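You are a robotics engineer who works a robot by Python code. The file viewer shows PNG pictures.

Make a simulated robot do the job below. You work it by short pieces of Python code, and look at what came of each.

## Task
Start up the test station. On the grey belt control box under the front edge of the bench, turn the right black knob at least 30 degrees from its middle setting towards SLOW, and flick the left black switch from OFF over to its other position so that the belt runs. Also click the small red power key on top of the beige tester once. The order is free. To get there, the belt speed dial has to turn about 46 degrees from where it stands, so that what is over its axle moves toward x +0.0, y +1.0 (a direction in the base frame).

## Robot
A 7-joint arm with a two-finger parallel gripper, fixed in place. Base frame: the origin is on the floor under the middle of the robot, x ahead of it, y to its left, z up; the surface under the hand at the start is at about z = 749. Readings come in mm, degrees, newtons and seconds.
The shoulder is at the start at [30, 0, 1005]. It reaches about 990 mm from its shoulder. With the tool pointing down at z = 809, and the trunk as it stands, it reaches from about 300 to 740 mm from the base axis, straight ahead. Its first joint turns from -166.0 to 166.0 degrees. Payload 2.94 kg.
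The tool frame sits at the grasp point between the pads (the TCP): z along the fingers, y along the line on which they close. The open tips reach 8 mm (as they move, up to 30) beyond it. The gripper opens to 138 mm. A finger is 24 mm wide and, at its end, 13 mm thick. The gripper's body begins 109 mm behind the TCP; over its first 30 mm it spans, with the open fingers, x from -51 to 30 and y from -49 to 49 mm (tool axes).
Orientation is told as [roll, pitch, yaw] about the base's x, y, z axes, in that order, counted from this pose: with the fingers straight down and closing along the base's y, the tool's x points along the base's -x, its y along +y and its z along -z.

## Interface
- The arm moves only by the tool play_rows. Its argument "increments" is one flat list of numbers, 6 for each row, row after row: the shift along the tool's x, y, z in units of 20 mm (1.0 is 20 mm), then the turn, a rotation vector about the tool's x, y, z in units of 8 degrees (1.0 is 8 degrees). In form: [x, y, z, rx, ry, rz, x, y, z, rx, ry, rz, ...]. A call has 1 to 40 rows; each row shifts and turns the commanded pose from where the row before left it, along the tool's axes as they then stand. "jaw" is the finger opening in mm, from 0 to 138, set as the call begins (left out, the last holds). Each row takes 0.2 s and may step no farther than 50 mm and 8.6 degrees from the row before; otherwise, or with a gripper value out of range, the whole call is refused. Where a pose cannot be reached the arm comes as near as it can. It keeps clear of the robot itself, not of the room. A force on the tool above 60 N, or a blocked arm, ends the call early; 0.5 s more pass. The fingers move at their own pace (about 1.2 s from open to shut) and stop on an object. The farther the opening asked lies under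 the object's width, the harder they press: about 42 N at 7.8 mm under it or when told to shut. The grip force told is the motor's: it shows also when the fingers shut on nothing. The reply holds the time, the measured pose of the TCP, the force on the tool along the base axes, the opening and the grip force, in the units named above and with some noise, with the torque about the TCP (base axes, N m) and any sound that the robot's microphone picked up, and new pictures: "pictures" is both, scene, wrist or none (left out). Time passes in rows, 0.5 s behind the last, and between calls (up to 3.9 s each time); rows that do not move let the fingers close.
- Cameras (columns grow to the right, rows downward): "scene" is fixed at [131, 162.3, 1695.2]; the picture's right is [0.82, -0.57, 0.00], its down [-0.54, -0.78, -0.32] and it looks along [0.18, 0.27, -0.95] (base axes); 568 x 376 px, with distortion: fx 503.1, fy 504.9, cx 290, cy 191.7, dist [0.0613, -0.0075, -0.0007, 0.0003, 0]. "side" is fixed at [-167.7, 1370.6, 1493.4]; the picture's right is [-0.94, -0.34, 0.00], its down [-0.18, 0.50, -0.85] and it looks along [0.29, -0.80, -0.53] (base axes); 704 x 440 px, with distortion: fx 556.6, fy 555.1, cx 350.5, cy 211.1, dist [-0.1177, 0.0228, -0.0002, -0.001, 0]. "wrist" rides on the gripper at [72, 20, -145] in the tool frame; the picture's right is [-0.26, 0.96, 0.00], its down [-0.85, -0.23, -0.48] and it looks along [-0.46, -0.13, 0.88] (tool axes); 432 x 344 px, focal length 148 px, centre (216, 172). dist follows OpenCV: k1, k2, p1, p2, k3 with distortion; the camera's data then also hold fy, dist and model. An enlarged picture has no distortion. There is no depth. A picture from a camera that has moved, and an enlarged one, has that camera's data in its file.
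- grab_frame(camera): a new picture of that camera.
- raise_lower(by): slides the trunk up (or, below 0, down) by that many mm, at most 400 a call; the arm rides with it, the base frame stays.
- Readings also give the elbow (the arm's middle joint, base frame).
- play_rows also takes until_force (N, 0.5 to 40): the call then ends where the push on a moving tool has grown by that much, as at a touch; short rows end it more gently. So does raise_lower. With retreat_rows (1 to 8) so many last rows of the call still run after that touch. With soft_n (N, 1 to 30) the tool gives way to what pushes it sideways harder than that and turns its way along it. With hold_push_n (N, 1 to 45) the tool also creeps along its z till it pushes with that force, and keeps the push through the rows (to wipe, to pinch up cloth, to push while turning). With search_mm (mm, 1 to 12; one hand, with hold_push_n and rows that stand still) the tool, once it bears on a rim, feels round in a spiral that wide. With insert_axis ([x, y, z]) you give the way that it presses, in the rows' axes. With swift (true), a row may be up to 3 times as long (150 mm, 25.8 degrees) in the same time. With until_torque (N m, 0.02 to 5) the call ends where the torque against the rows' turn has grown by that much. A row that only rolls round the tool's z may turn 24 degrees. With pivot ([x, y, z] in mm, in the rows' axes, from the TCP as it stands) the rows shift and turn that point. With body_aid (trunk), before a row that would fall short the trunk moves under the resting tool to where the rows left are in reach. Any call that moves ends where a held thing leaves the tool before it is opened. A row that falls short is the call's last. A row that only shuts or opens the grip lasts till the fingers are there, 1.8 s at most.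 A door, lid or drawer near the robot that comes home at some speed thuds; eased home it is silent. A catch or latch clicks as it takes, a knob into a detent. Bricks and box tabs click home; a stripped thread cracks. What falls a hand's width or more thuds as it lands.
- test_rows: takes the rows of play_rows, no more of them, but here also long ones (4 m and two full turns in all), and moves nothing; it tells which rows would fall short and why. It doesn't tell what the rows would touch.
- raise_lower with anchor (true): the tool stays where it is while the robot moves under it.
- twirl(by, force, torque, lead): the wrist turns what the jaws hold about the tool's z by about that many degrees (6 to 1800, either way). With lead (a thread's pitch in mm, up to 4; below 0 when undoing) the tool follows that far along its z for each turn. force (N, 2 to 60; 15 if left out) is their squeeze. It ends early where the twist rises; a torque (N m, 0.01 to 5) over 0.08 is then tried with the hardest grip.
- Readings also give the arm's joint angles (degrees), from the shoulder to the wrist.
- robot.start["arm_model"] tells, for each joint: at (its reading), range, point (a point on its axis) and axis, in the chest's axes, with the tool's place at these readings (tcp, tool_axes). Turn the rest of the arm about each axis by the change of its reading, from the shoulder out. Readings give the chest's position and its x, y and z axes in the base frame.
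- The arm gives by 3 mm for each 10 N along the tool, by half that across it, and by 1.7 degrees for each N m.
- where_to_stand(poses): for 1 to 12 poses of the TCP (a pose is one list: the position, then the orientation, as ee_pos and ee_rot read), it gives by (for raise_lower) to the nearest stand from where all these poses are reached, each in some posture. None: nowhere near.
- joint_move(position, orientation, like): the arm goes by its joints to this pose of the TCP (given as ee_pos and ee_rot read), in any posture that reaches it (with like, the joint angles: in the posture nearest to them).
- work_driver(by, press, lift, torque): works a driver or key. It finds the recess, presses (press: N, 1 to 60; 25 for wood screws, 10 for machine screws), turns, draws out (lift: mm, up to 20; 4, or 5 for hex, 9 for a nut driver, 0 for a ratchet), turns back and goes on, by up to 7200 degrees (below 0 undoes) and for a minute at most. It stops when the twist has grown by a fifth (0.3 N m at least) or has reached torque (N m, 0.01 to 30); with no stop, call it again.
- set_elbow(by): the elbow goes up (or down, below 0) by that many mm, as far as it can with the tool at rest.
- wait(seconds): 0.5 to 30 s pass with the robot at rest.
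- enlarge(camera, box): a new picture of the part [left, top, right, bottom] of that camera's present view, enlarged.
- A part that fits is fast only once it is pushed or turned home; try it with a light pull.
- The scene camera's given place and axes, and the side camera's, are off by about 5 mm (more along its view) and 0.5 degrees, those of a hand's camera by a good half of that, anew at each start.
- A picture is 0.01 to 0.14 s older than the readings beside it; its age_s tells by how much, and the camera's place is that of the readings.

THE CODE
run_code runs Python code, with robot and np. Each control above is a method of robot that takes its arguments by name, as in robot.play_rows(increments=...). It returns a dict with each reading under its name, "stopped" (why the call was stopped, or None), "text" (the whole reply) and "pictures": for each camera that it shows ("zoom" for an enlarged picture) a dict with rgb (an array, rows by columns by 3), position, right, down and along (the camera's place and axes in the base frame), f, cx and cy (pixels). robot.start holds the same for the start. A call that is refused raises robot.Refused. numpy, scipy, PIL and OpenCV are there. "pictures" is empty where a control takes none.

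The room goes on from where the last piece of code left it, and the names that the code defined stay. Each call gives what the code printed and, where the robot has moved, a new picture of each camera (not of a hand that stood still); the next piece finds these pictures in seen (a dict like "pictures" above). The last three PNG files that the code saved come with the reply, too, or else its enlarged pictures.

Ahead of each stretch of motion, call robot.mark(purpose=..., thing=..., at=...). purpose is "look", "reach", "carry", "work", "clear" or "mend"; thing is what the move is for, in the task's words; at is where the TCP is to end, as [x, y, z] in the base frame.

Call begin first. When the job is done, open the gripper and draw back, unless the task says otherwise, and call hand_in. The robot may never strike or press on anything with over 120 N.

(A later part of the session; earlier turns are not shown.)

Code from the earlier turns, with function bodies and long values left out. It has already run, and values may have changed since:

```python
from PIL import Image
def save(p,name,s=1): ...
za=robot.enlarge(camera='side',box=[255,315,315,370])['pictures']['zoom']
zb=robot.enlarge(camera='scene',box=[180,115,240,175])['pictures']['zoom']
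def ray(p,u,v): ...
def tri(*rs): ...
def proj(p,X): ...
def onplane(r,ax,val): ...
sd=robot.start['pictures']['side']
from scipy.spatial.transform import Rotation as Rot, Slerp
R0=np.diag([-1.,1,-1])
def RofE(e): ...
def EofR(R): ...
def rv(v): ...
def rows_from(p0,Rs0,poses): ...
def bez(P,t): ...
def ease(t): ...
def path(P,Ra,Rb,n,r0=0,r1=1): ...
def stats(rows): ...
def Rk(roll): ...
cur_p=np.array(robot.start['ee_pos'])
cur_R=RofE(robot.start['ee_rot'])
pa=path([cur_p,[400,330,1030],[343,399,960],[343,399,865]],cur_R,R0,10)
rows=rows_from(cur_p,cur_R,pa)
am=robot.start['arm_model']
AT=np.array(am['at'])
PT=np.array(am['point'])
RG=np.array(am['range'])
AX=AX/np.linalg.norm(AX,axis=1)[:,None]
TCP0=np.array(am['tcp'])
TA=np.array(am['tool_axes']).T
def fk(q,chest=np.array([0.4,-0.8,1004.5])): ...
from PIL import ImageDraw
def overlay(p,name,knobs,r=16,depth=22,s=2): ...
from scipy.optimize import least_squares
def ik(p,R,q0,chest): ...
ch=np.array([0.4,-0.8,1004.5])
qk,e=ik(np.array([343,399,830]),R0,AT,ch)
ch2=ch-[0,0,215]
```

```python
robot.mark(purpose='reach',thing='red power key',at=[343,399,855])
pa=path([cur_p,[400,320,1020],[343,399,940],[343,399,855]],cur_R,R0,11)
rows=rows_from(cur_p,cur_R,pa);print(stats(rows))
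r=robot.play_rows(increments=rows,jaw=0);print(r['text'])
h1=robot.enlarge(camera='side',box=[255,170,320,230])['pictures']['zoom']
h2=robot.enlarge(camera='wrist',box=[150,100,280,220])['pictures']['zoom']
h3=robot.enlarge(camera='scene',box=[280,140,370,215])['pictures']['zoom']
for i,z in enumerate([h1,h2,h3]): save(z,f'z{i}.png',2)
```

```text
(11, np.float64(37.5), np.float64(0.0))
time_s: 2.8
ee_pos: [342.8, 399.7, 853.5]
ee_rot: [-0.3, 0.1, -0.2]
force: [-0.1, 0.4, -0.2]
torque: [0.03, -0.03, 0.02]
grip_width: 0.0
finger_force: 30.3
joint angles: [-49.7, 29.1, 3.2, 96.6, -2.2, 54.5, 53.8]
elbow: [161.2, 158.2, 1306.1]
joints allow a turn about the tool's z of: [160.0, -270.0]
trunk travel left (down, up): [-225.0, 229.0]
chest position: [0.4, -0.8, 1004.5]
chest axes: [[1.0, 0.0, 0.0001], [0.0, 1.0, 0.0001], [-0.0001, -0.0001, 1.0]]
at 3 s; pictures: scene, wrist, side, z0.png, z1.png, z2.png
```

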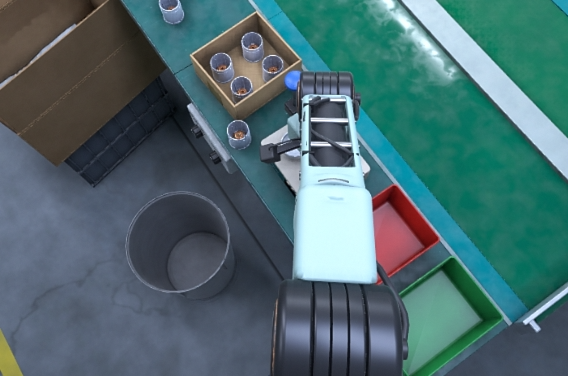

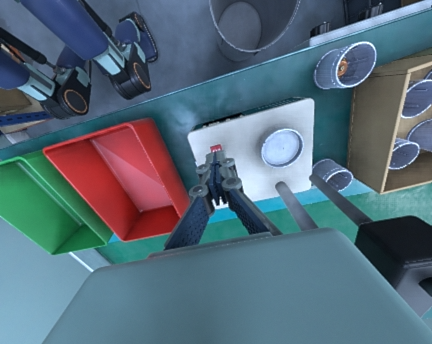

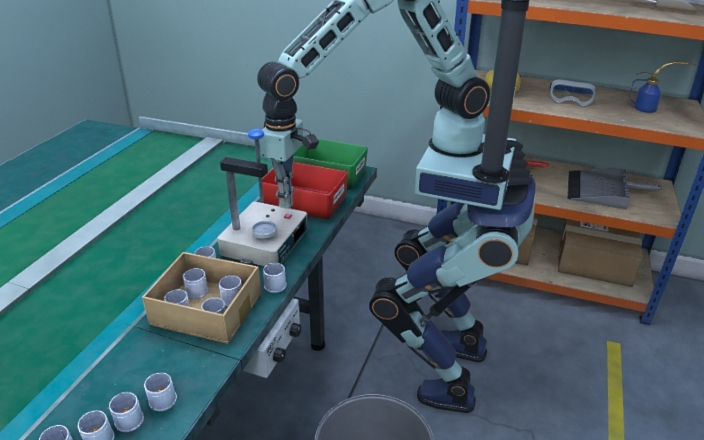

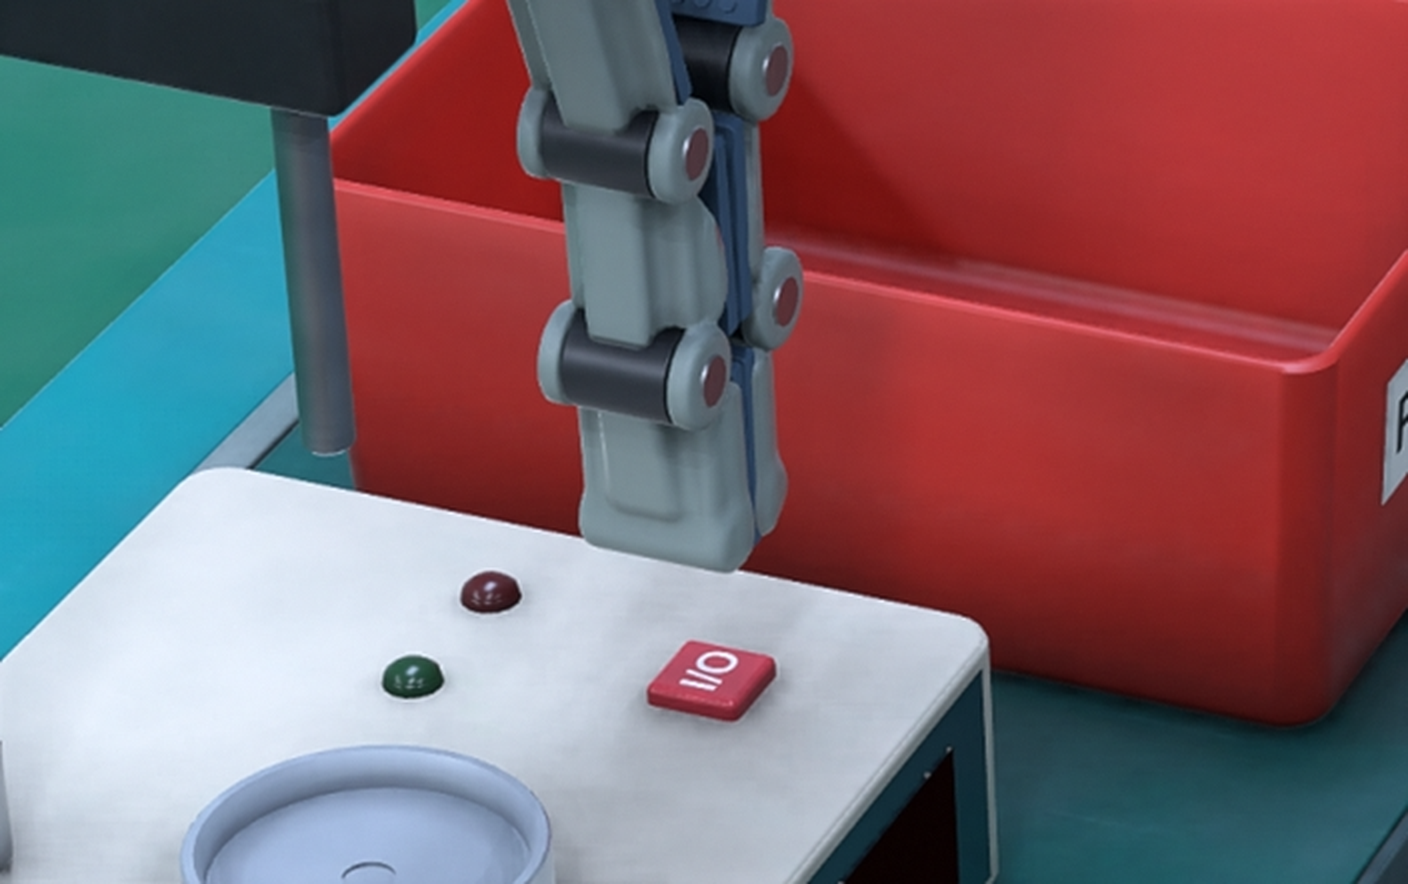

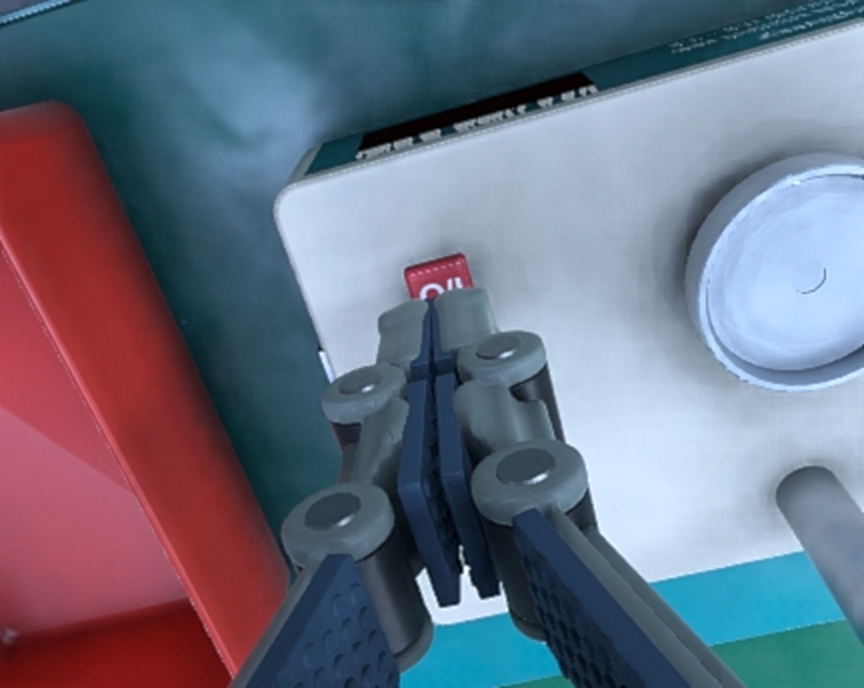

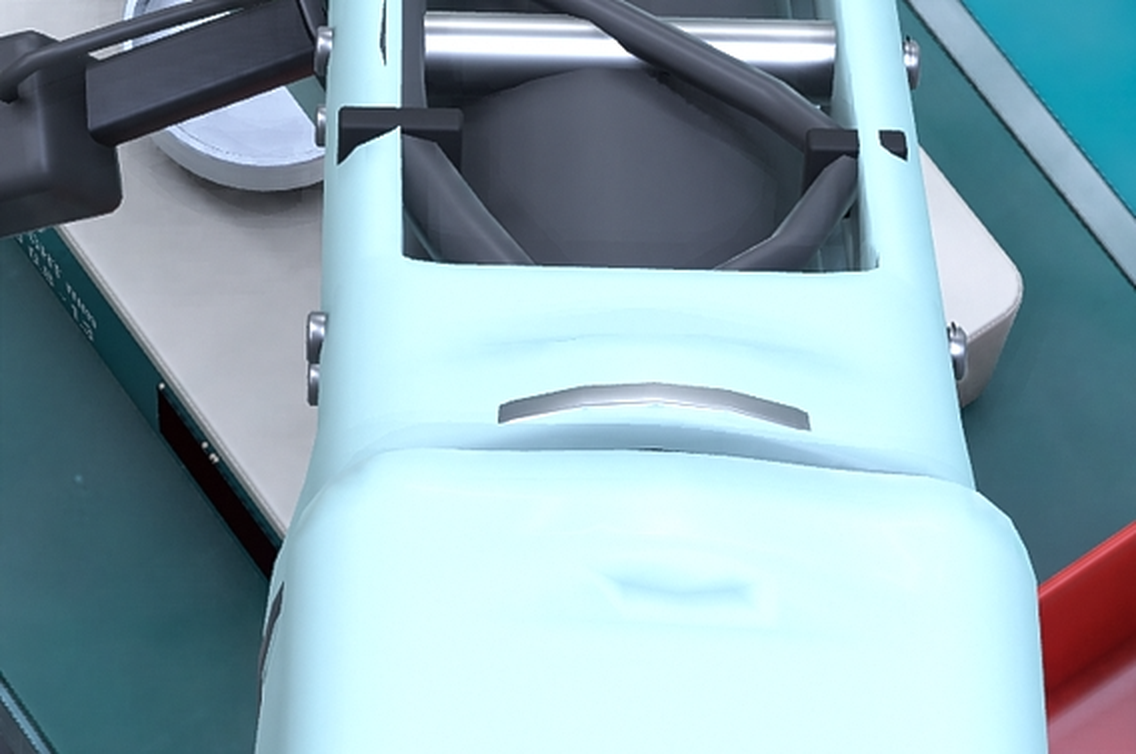

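```python
print('tip edge',tri(ray(h1,757/2,541/2),ray(h2,430/2,300/2)))
print('hinge +y',tri(ray(h1,714/2,380/2),ray(h2,499/2,347/2)),'hinge -y',tri(ray(h1,787/2,298/2),ray(h2,358/2,385/2)))
print('key corners',tri(ray(h1,731/2,710/2),ray(h2,465/2,258/2)),tri(ray(h1,776/2,657/2),ray(h2,406/2,272/2)))
print('dish',tri(ray(h1,369/2,872/2),ray(h2,809/2,279/2)))
print('key ctr',onplane(ray(h1,711/2,674/2),2,800))
k1=robot.enlarge(camera='wrist',box=[300,0,400,60])['pictures']['zoom'];save(k1,'z0.png',2)
k2=robot.enlarge(camera='side',box=[225,90,325,180])['pictures']['zoom'];save(k2,'z1.png',1)
```

```text
tip edge (array([332.8, 400.8, 827.5]), [0.2, 0.2])
hinge +y (array([331.1, 414.4, 864.4]), [0.0, 0.0]) hinge -y (array([331.2, 388.5, 865. ]), [0.2, 0.2])
key corners (array([334.8, 408.9, 800.4]), [0.1, 0.1]) (array([333.9, 394.2, 801.8]), [0.1, 0.1])
dish (array([357.2, 485.1, 812.4]), [0.6, 0.6])
key ctr [342.8 399.8 800. ]
at 3 s; pictures: z0.png, z1.png
```

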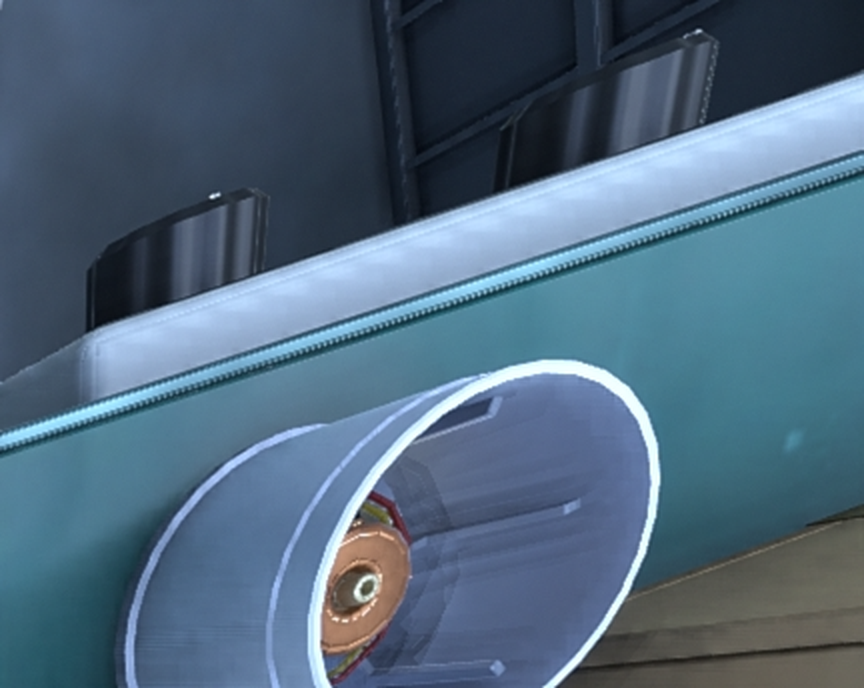

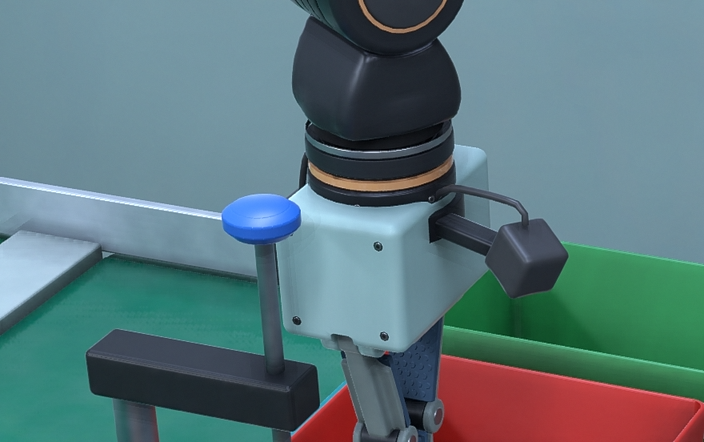

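```python
robot.mark(purpose='work',thing='red power key',at=[342,400,823])
p0=np.array(r['ee_pos']);Rm=RofE(r['ee_rot'])
zs=[848,843,838,833]+list(833-1.5*np.arange(1,11))
pa=[(np.array([342.0,400,z]),R0) for z in zs]
rows=rows_from([343,399,854.5],R0,pa)
rows+= [0,0,-0.6,0,0,0, 0,0,-1.0,0,0,0]
r=robot.play_rows(increments=rows,until_force=8,retreat_rows=2);print(r['text'])
h1=robot.enlarge(camera='side',box=[245,185,320,255])['pictures']['zoom']
h2=robot.enlarge(camera='wrist',box=[150,90,290,220])['pictures']['zoom']
for i,z in enumerate([h1,h2]): save(z,f'z{i}.png',2)
```

```text
time_s: 6.5
ee_pos: [343.2, 400.0, 858.1]
ee_rot: [-0.2, 0.0, -0.2]
force: [-0.2, 0.4, 0.7]
torque: [0.02, -0.01, 0.0]
grip_width: 0.0
finger_force: 29.6
joint angles: [-49.6, 28.6, 3.3, 96.4, -2.2, 55.1, 53.8]
elbow: [157.4, 154.2, 1303.3]
joints allow a turn about the tool's z of: [160.0, -270.0]
a touch in row 11; it went on from row 15
trunk travel left (down, up): [-225.0, 229.0]
chest position: [0.5, -0.7, 1004.4]
chest axes: [[1.0, 0.0, -0.0001], [0.0, 1.0, -0.0001], [0.0001, 0.0001, 1.0]]
heard: click
at 6 s; pictures: scene, wrist, side, z0.png, z1.png
```

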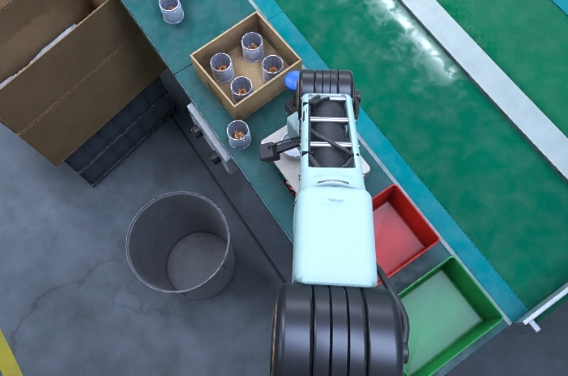

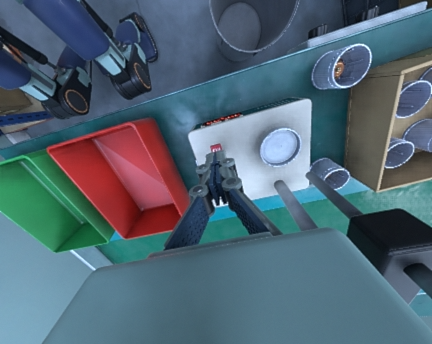

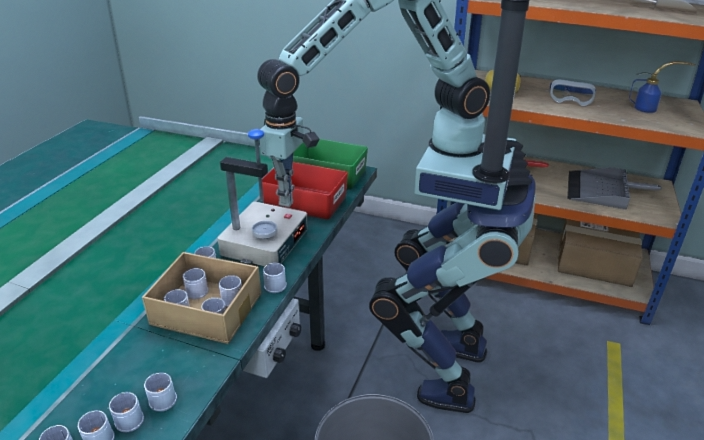

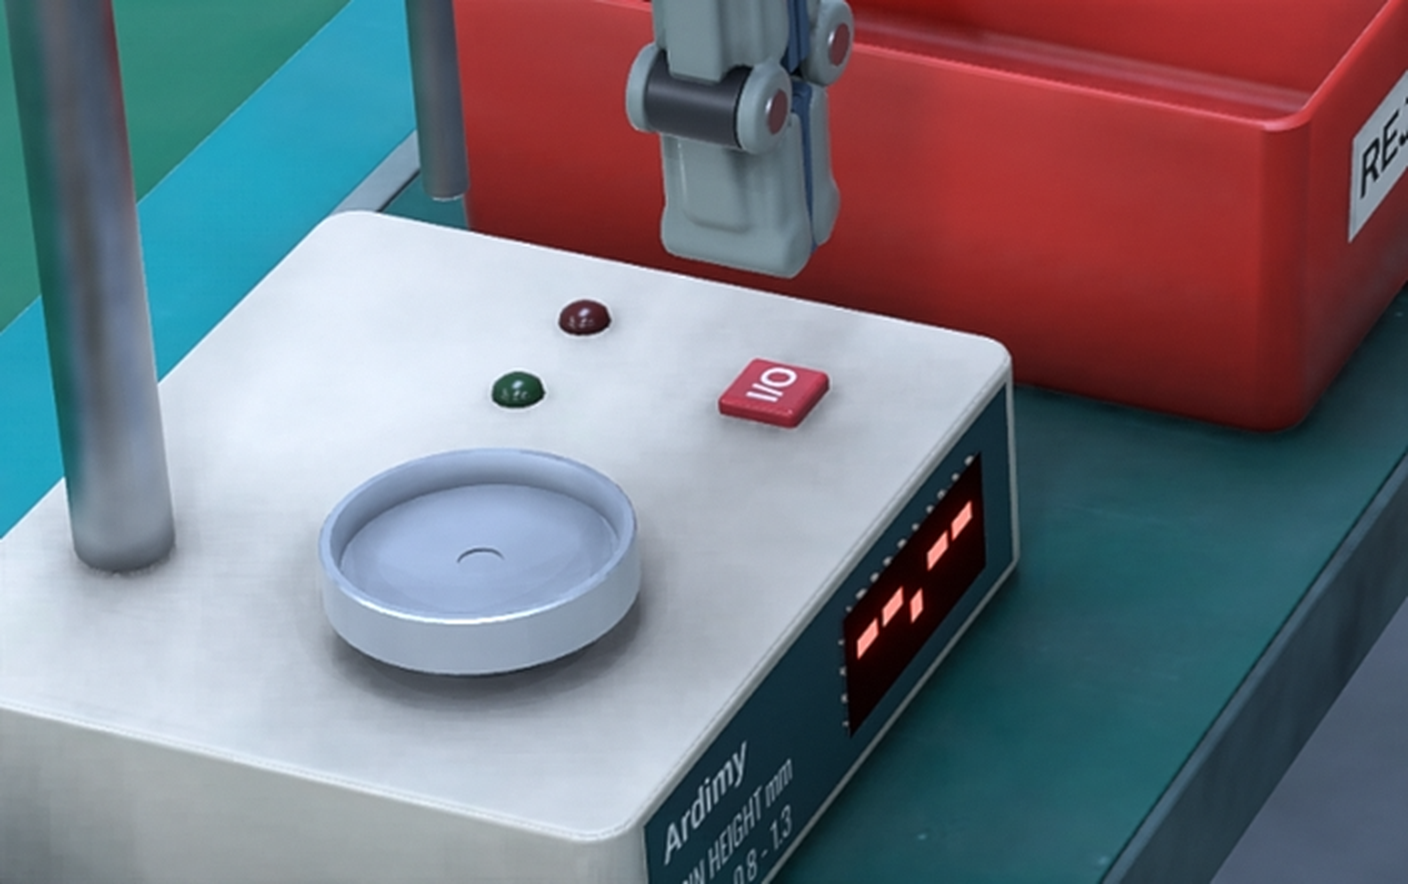

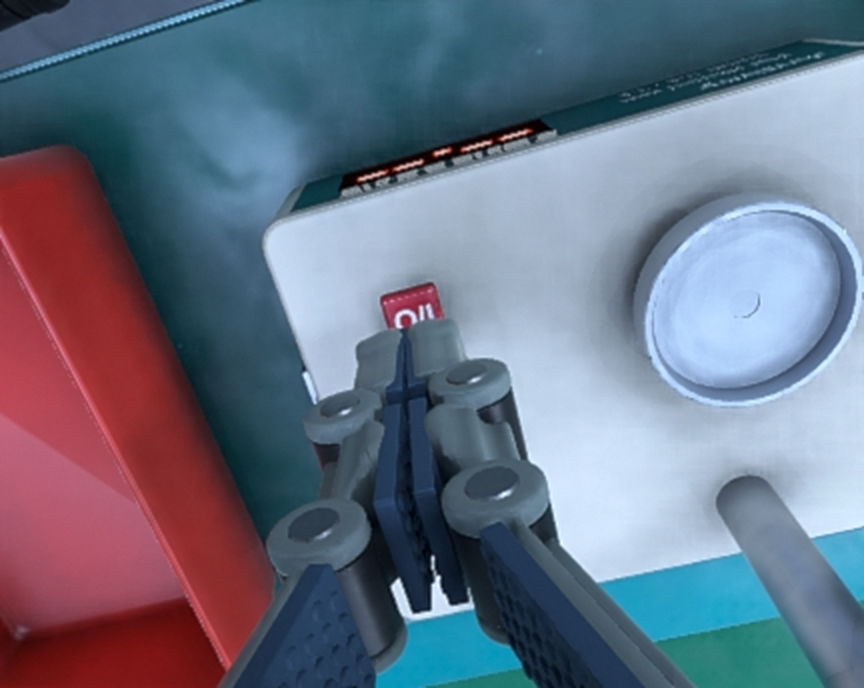

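```python
print('Rmark side+wrist',tri(ray(za,928/2,217/2),ray(k1,214/2,196/2)),'Lmark',tri(ray(za,663/2,645/2),ray(k1,695/2,36/2)))
print('mast',onplane(ray(sd,490,175),2,870),onplane(ray(sd,490,175),2,900))
DZ=220
def Rt(roll,tilt): return Rk(roll)@rv([0,-tilt,0])   # wrist leans toward tool +x
cur_p=np.array(r['ee_pos']);cur_R=RofE(r['ee_rot'])
up=np.array([0,0,DZ])
KR=np.array([226,610.5,665.]);KL=np.array([226,687.5,665.])
ra=-70
pre=KR+[-70,0,0]
pa=path([cur_p,[290,400,900],[190,480,900],pre+up],cur_R,Rt(ra,0),18)
rows=rows_from(cur_p,cur_R,pa);print(stats(rows));print(robot.test_rows(increments=rows)['text'])
q=np.array(r['joint angles'])
for p,R in pa:
    q,e=ik(p,R,q,ch);print(p.round(0),'wrist',(p-272*R[:,2]).round(0),'cam',(p+R@[72,20,-145]).round(0),q,e)
def tcp_for(K,R,depth): # fingertip centre at K+depth along x
    return K+[depth,0,0]-30*R[:,2]
seq=[(pre,Rt(ra,0))]
for ro in (ra,ra-23,ra-46): seq.append((tcp_for(KR,Rt(ro,0),13),Rt(ro,0)))
seq.append((tcp_for(KR,Rt(ra-46,0),-12),Rt(ra-46,0)))
rb=ra-46
seq.append((tcp_for(KL,Rt(rb,8),-12),Rt(rb,8)))
for ro in (rb,rb+20,rb+40,rb+60): seq.append((tcp_for(KL,Rt(ro,8),12),Rt(ro,8)))
seq.append((tcp_for(KL,Rt(rb+60,8),-20),Rt(rb+60,8)))
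seq=[(p+up,R) for p,R in seq]
for p,R in seq:
    q,e=ik(p,R,q,ch);print(p.round(0),np.linalg.norm(p-272*R[:,2]-[30,0,1004.5]).round(0),q,e)
print(robot.test_rows(increments=rows_from(cur_p,cur_R,pa+seq[1:]))['text'])
```

```text
Rmark side+wrist (array([222.8, 613.7, 675.4]), [0.8, 0.8]) Lmark (array([222.9, 694.2, 675.4]), [0.3, 0.3])
mast [-78.3 171.8 870. ] [-82.6 229.5 900. ]
(18, np.float64(22.7), np.float64(7.6))
every row is in reach
[338. 400. 862.] wrist [ 326.  409. 1134.] cam [ 259.  423. 1003.] [-53.5  28.    0.9  97.   -4.4  55.2  55.3] 0.0
[331. 401. 867.] wrist [ 304.  420. 1137.] cam [ 244.  426. 1002.] [-57.   27.2   0.   97.7  -8.5  55.5  58.1] 0.0
[322. 403. 871.] wrist [ 276.  433. 1138.] cam [ 225.  430. 1000.] [-60.7  26.7  -0.3  98.4 -13.7  56.3  61.7] 0.0
[312. 407. 876.] wrist [ 245.  447. 1137.] cam [204. 435. 996.] [-64.7  26.5  -0.4  98.8 -19.4  57.8  65.9] 0.0
[300. 413. 881.] wrist [ 210.  462. 1133.] cam [182. 441. 990.] [-69.1  26.9  -0.4  99.  -25.4  59.9  70.1] 0.0
[287. 420. 885.] wrist [ 173.  479. 1125.] cam [158. 447. 982.] [-73.7  27.9  -0.3  98.7 -31.2  62.7  74. ] 0.0
[272. 430. 888.] wrist [ 134.  495. 1113.] cam [134. 454. 972.] [-78.4  29.8  -0.2  97.8 -36.6  66.3  77.4] 0.0
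[257. 442. 891.] wrist [  95.  511. 1098.] cam [111. 462. 960.] [-83.   32.4  -0.2  96.4 -41.6  70.3  79.8] 0.0
[242. 456. 893.] wrist [  57.  527. 1079.] cam [ 89. 470. 947.] [-87.3  35.7  -0.2  94.2 -46.1  74.6  81.3] 0.0
[228. 472. 894.] wrist [  21.  541. 1057.] cam [ 69. 479. 932.] [-91.2  39.6  -0.2  91.4 -50.2  78.9  81.7] 0.0
[214. 490. 894.] wrist [ -11.  555. 1032.] cam [ 52. 488. 918.] [-94.5  43.8  -0.3  88.2 -54.2  83.2  81.2] 0.0
[201. 509. 894.] wrist [ -40.  566. 1007.] cam [ 38. 497. 903.] [-97.3  48.1  -0.4  84.5 -58.1  87.1  79.7] 0.0
[189. 528. 893.] wrist [-63. 577. 982.] cam [ 27. 507. 889.] [-99.5  52.5  -0.5  80.6 -62.1  90.5  77.6] 0.0
[179. 547. 891.] wrist [-82. 586. 958.] cam [ 20. 517. 876.] [-101.2   56.7   -0.6   76.7  -66.1   93.5   74.9] 0.0
[171. 566. 890.] wrist [-96. 594. 935.] cam [ 15. 526. 865.] [-102.3   60.6   -0.6   72.8  -70.1   95.8   72. ] 0.0
[164. 583. 888.] wrist [-106.  601.  915.] cam [ 12. 535. 855.] [-103.1   64.1   -0.7   69.3  -73.9   97.5   69. ] 0.0
[159. 598. 886.] wrist [-112.  606.  898.] cam [ 11. 543. 848.] [-103.6   67.1   -0.7   66.1  -77.3   98.7   66.1] 0.0
[156. 610. 885.] wrist [-116.  611.  885.] cam [ 11. 550. 842.] [-103.8   69.5   -0.6   63.5  -80.2   99.5   63.7] 0.0
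[156. 610. 885.] 639.0 [-103.6   69.5   -0.2   63.5  -80.5   99.7   63.7] 0.0
[209. 610. 885.] 629.0 [-99.   67.9  -0.6  67.  -83.4  95.8  65.2] 0.0
[209. 610. 885.] 629.0 [-98.7  67.9   0.   67.  -83.8  96.1  42.3] 0.0
[209. 610. 885.] 629.0 [-98.6  67.9   0.2  67.  -84.   96.2  19.3] 0.0
[184. 610. 885.] 633.0 [-100.8   68.6    0.3   65.6  -82.6   98.    18.7] 0.0
[184. 684. 887.] 668.0 [-100.    73.1    0.2   51.9  -85.6   90.4    9.3] 0.0
[208. 684. 887.] 664.0 [-98.1  72.3  -0.1  53.6 -86.6  88.5  10.1] 0.0
[208. 683. 885.] 662.0 [-98.3  73.2  -0.5  54.3 -88.8  89.3  31.6] 0.0
[208. 683. 884.] 666.0 [-98.3  75.3  -0.6  52.7 -90.8  91.1  51.8] 0.0
[208. 684. 883.] 674.0 [-98.2  78.3  -0.5  48.7 -92.3  93.5  70.5] 0.0
[176. 684. 883.] 679.0 [-1.007e+02  7.940e+01  1.000e-01  4.600e+01 -9.140e+01  9.590e+01
  6.900e+01] 0.0
every row is in reach
at 6 s; pictures: scene, wrist, side
```

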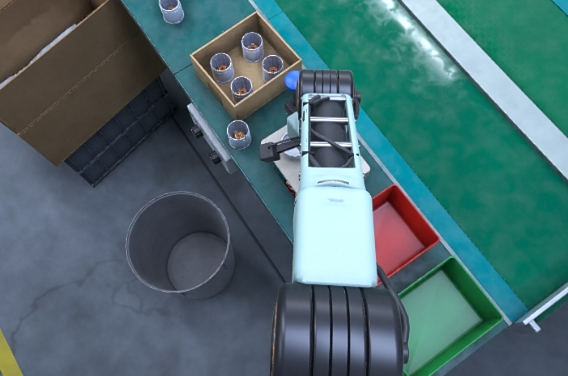

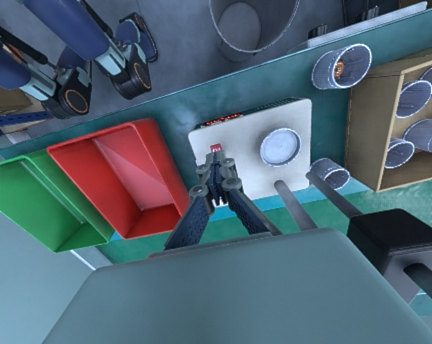

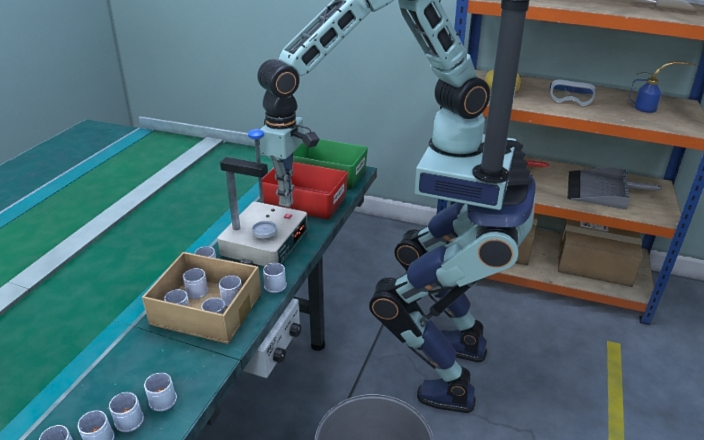

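```python
m1=robot.enlarge(camera='side',box=[400,60,560,230])['pictures']['zoom'];save(m1,'z0.png',2)
print(proj(m1,[30,0,864.5])*2,proj(m1,[30,0,1004.5])*2)
m2=robot.enlarge(camera='side',box=[430,0,560,100])['pictures']['zoom'];save(m2,'z1.png',1)
m3=robot.enlarge(camera='side',box=[280,200,520,430])['pictures']['zoom'];save(m3,'z2.png',2)
```

```text
[577.22028554 433.29018925] [605.83439865 177.76257156]
at 6 s; pictures: z0.png, z1.png, z2.png
```

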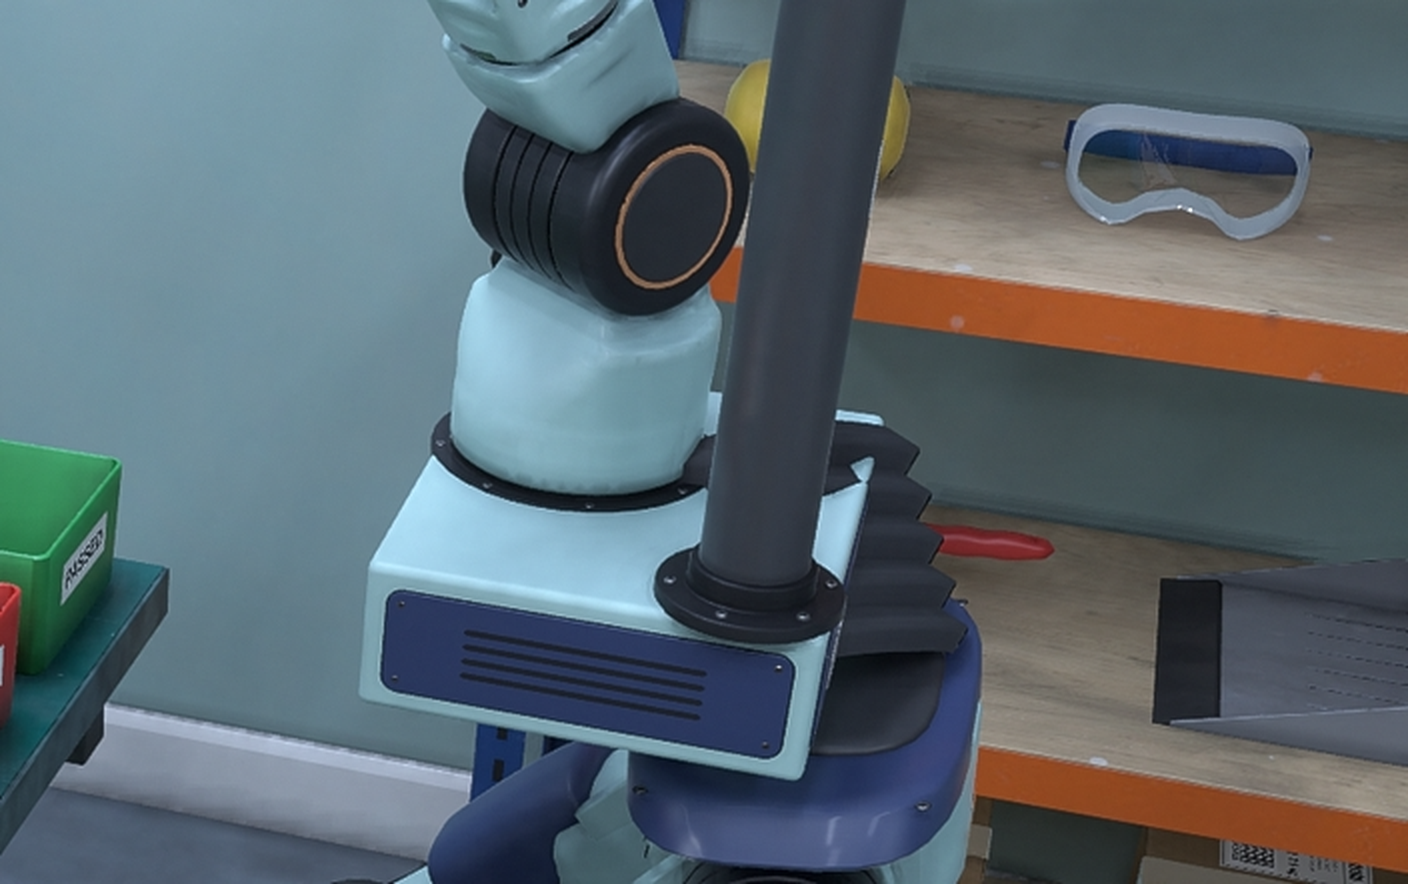

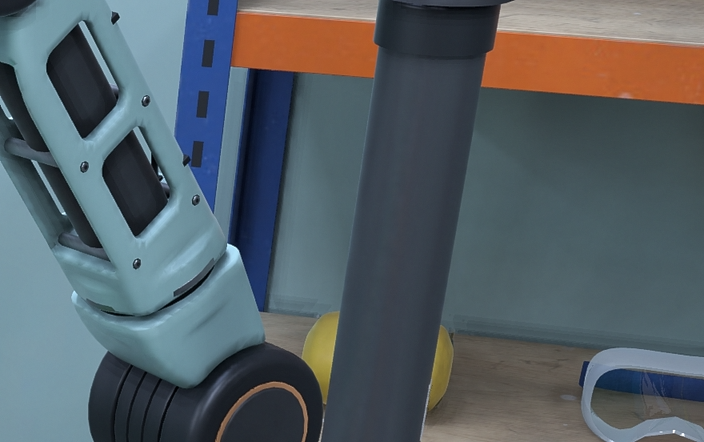

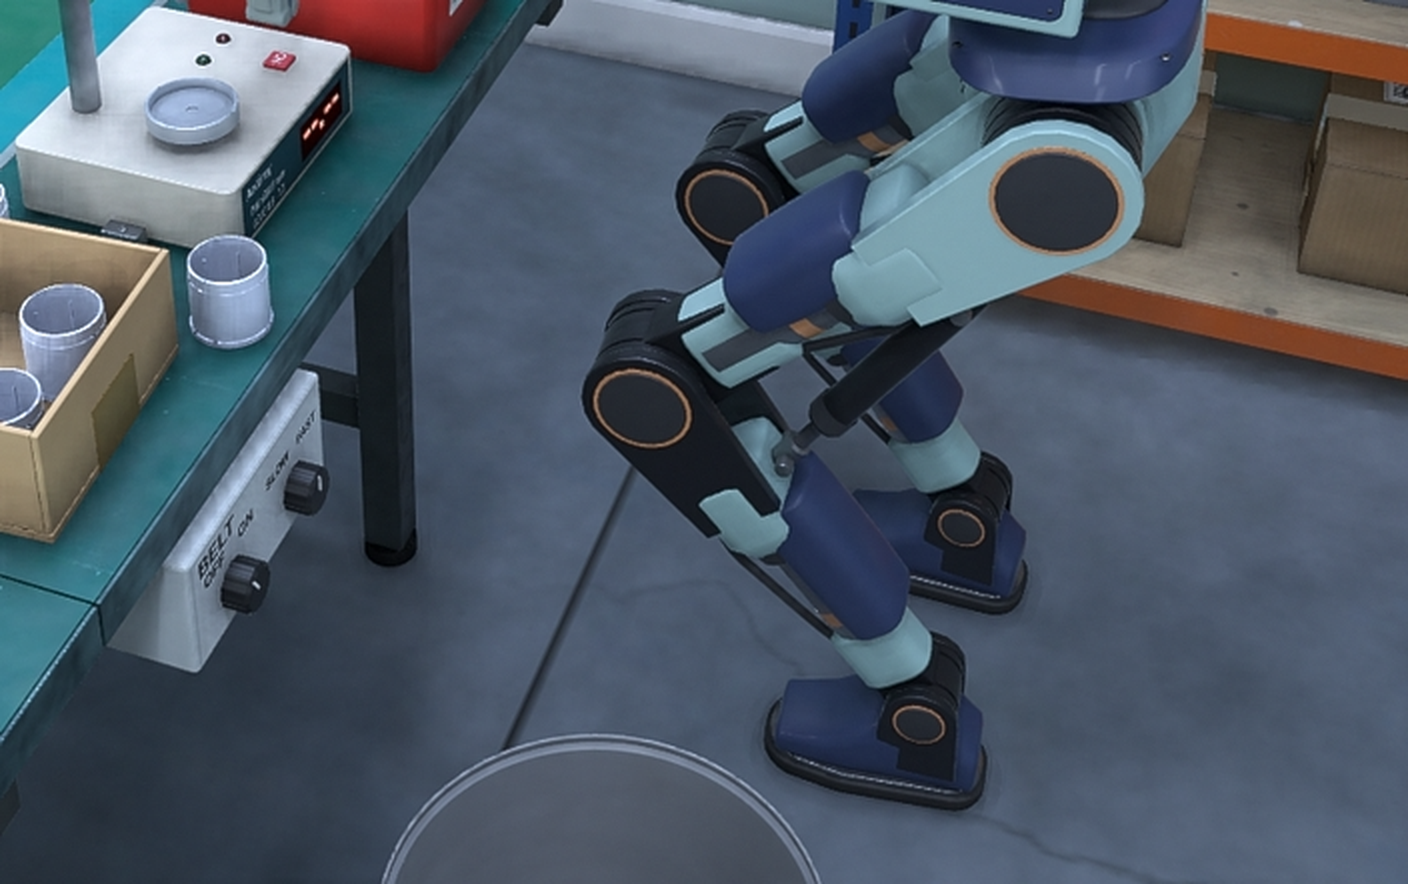

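```python
for z in (860,864.5,870):
    print('mast',onplane(ray(m1,748/2,590/2),2,z),onplane(ray(m1,700/2,570/2),2,z+10),onplane(ray(m1,812/2,575/2),2,z+10))
print('shoulder cap', onplane(ray(m1,677/2,216/2),2,1004.5))
print('bench leg',onplane(ray(m3,391/2,545/2),2,10))
print('knee',onplane(ray(m3,641/2,407/2),1,170),'hip',onplane(ray(m3,1057/2,200/2),1,170),'ankle',onplane(ray(m3,918/2,723/2),1,150))
w=seen['wrist'];print('knee L',tri(ray(m3,641/2,407/2),ray(w,140,70)),'knee R',tri(ray(m3,722/2,203/2),ray(w,75,101)))
```

```text
mast [-78.8 137.8 860. ] [-55.9 144.7 870. ] [-106.6  131.5  870. ]
mast [-79.5 146.6 864.5] [-56.7 153.5 874.5] [-107.1  140.5  874.5]
mast [-80.2 157.3 870. ] [-57.7 164.3 880. ] [-107.6  151.4  880. ]
shoulder cap [ -12.1   41.5 1004.5]
bench leg [441.   52.5  10. ]
knee [163.2 170.  373.9] hip [-124.5  170.   651. ] ankle [-84.9 150.   80.4]
knee L (array([148.4, 197.1, 406.4]), [8.2, 8.2]) knee R (array([164.8, -86.8, 399.8]), [4.1, 4.1])
at 6 s; pictures: none, as the robot has not moved
```

```python
for x in (156,120,80,40,0,-60):
    ext=[(np.array([xx,610,885.]),Rt(ra,0)) for xx in np.linspace(156,x,6)[1:]]
    print(x,robot.test_rows(increments=rows_from(cur_p,cur_R,pa+ext))['text'])
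```

```text
156 every row is in reach
120 every row is in reach
80 every row is in reach
40 would fall short: row 22, 23 (row 22: the arm would meet the robot's body; short by 12.0 mm and 0.0 degrees; no clear posture reaches the last pose from here; it does with the tool turned by [0.0, 14.0, 5.0] degrees about the base axes; with body_aid the robot looks for a place from which the rows are in reach)
0 would fall short: row 22, 23 (row 22: the arm would meet the robot's body; short by 31.0 mm and 0.0 degrees; no clear posture reaches the last pose from here; it does with the tool turned by [0.0, 14.0, 5.0] degrees about the base axes; with body_aid the robot looks for a place from which the rows are in reach)
-60 would fall short: row 21, 22, 23 (row 21: the arm would meet the robot's body; short by 44.0 mm and 0.0 degrees; no clear posture reaches the last pose from here; it does with the tool turned by [0.0, 28.0, 10.0] degrees about the base axes; with body_aid the robot looks for a place from which the rows are in reach)
at 6 s; pictures: scene, wrist, side
```

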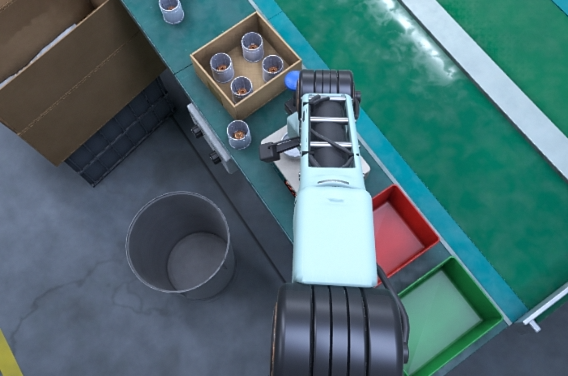

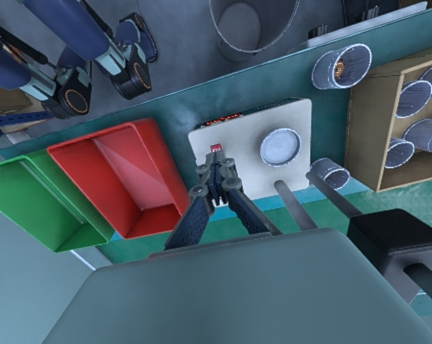

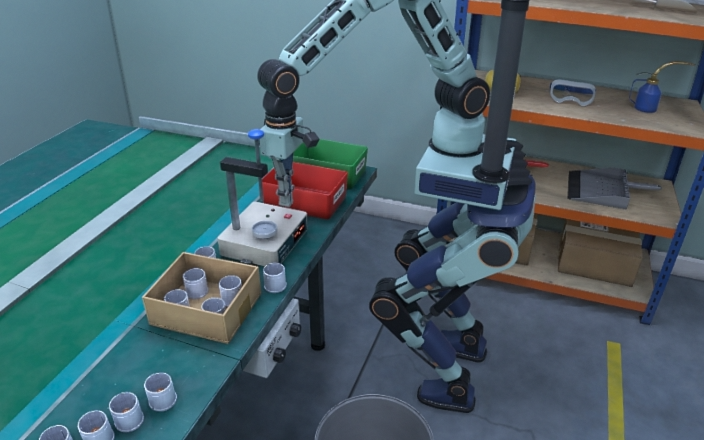

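```python
pre=np.array([170,612,667.])
robot.mark(purpose='reach',thing='right black knob (belt speed dial)',at=pre.tolist())
pa=path([cur_p,[285,400,895],[195,480,895],pre+up],cur_R,Rt(ra,0),18)
rows=rows_from(cur_p,cur_R,pa);print(stats(rows))
t=robot.test_rows(increments=rows)['text'];print(t)
assert 'every row' in t
r=robot.play_rows(increments=rows,jaw=50);print(r['text'])
Rm=RofE(r['ee_rot'])
ok=r['stopped'] is None and np.linalg.norm(np.array(r['ee_pos'])-pre-up)<6 and Rm[0,2]>0.99
if ok:
    r=robot.raise_lower(by=-DZ);print(r['text'])
    h1=robot.enlarge(camera='side',box=[265,300,345,370])['pictures']['zoom']
    h2=robot.enlarge(camera='wrist',box=[150,100,290,220])['pictures']['zoom']
    h3=robot.enlarge(camera='scene',box=[170,120,250,195])['pictures']['zoom']
    for i,z in enumerate([h1,h2,h3]): save(z,f'z{i}.png',2)
```

```text
(18, np.float64(22.0), np.float64(7.6))
every row is in reach
time_s: 10.6
ee_pos: [169.3, 611.9, 888.5]
ee_rot: [-90.2, -19.9, 90.3]
force: [-0.8, -0.1, 0.1]
torque: [0.02, -0.03, 0.01]
grip_width: 50.2
finger_force: 0.1
joint angles: [-104.0, 68.5, -3.0, 65.3, -79.4, 97.2, 64.0]
elbow: [-53.6, 334.2, 1104.4]
joints allow a turn about the tool's z of: [40.0, -230.0]
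trunk travel left (down, up): [-225.0, 229.0]
chest position: [0.3, -0.9, 1004.6]
chest axes: [[1.0, 0.0, 0.0001], [0.0, 1.0, 0.0001], [-0.0001, -0.0001, 1.0]]
time_s: 13.6
ee_pos: [167.6, 611.9, 669.7]
ee_rot: [-90.2, -20.0, 90.4]
force: [0.3, 0.0, 1.0]
torque: [-0.02, 0.0, -0.01]
grip_width: 50.2
finger_force: 0.0
joint angles: [-103.6, 68.6, -2.2, 65.2, -79.9, 97.6, 64.2]
elbow: [-51.3, 338.2, 886.7]
trunk travel left (down, up): [-5.0, 449.0]
chest position: [-0.6, 0.1, 787.5]
chest axes: [[1.0, 0.0, 0.0], [0.0, 1.0, 0.0], [0.0, 0.0, 1.0]]
at 14 s; pictures: scene, wrist, side, z0.png, z1.png, z2.png
```

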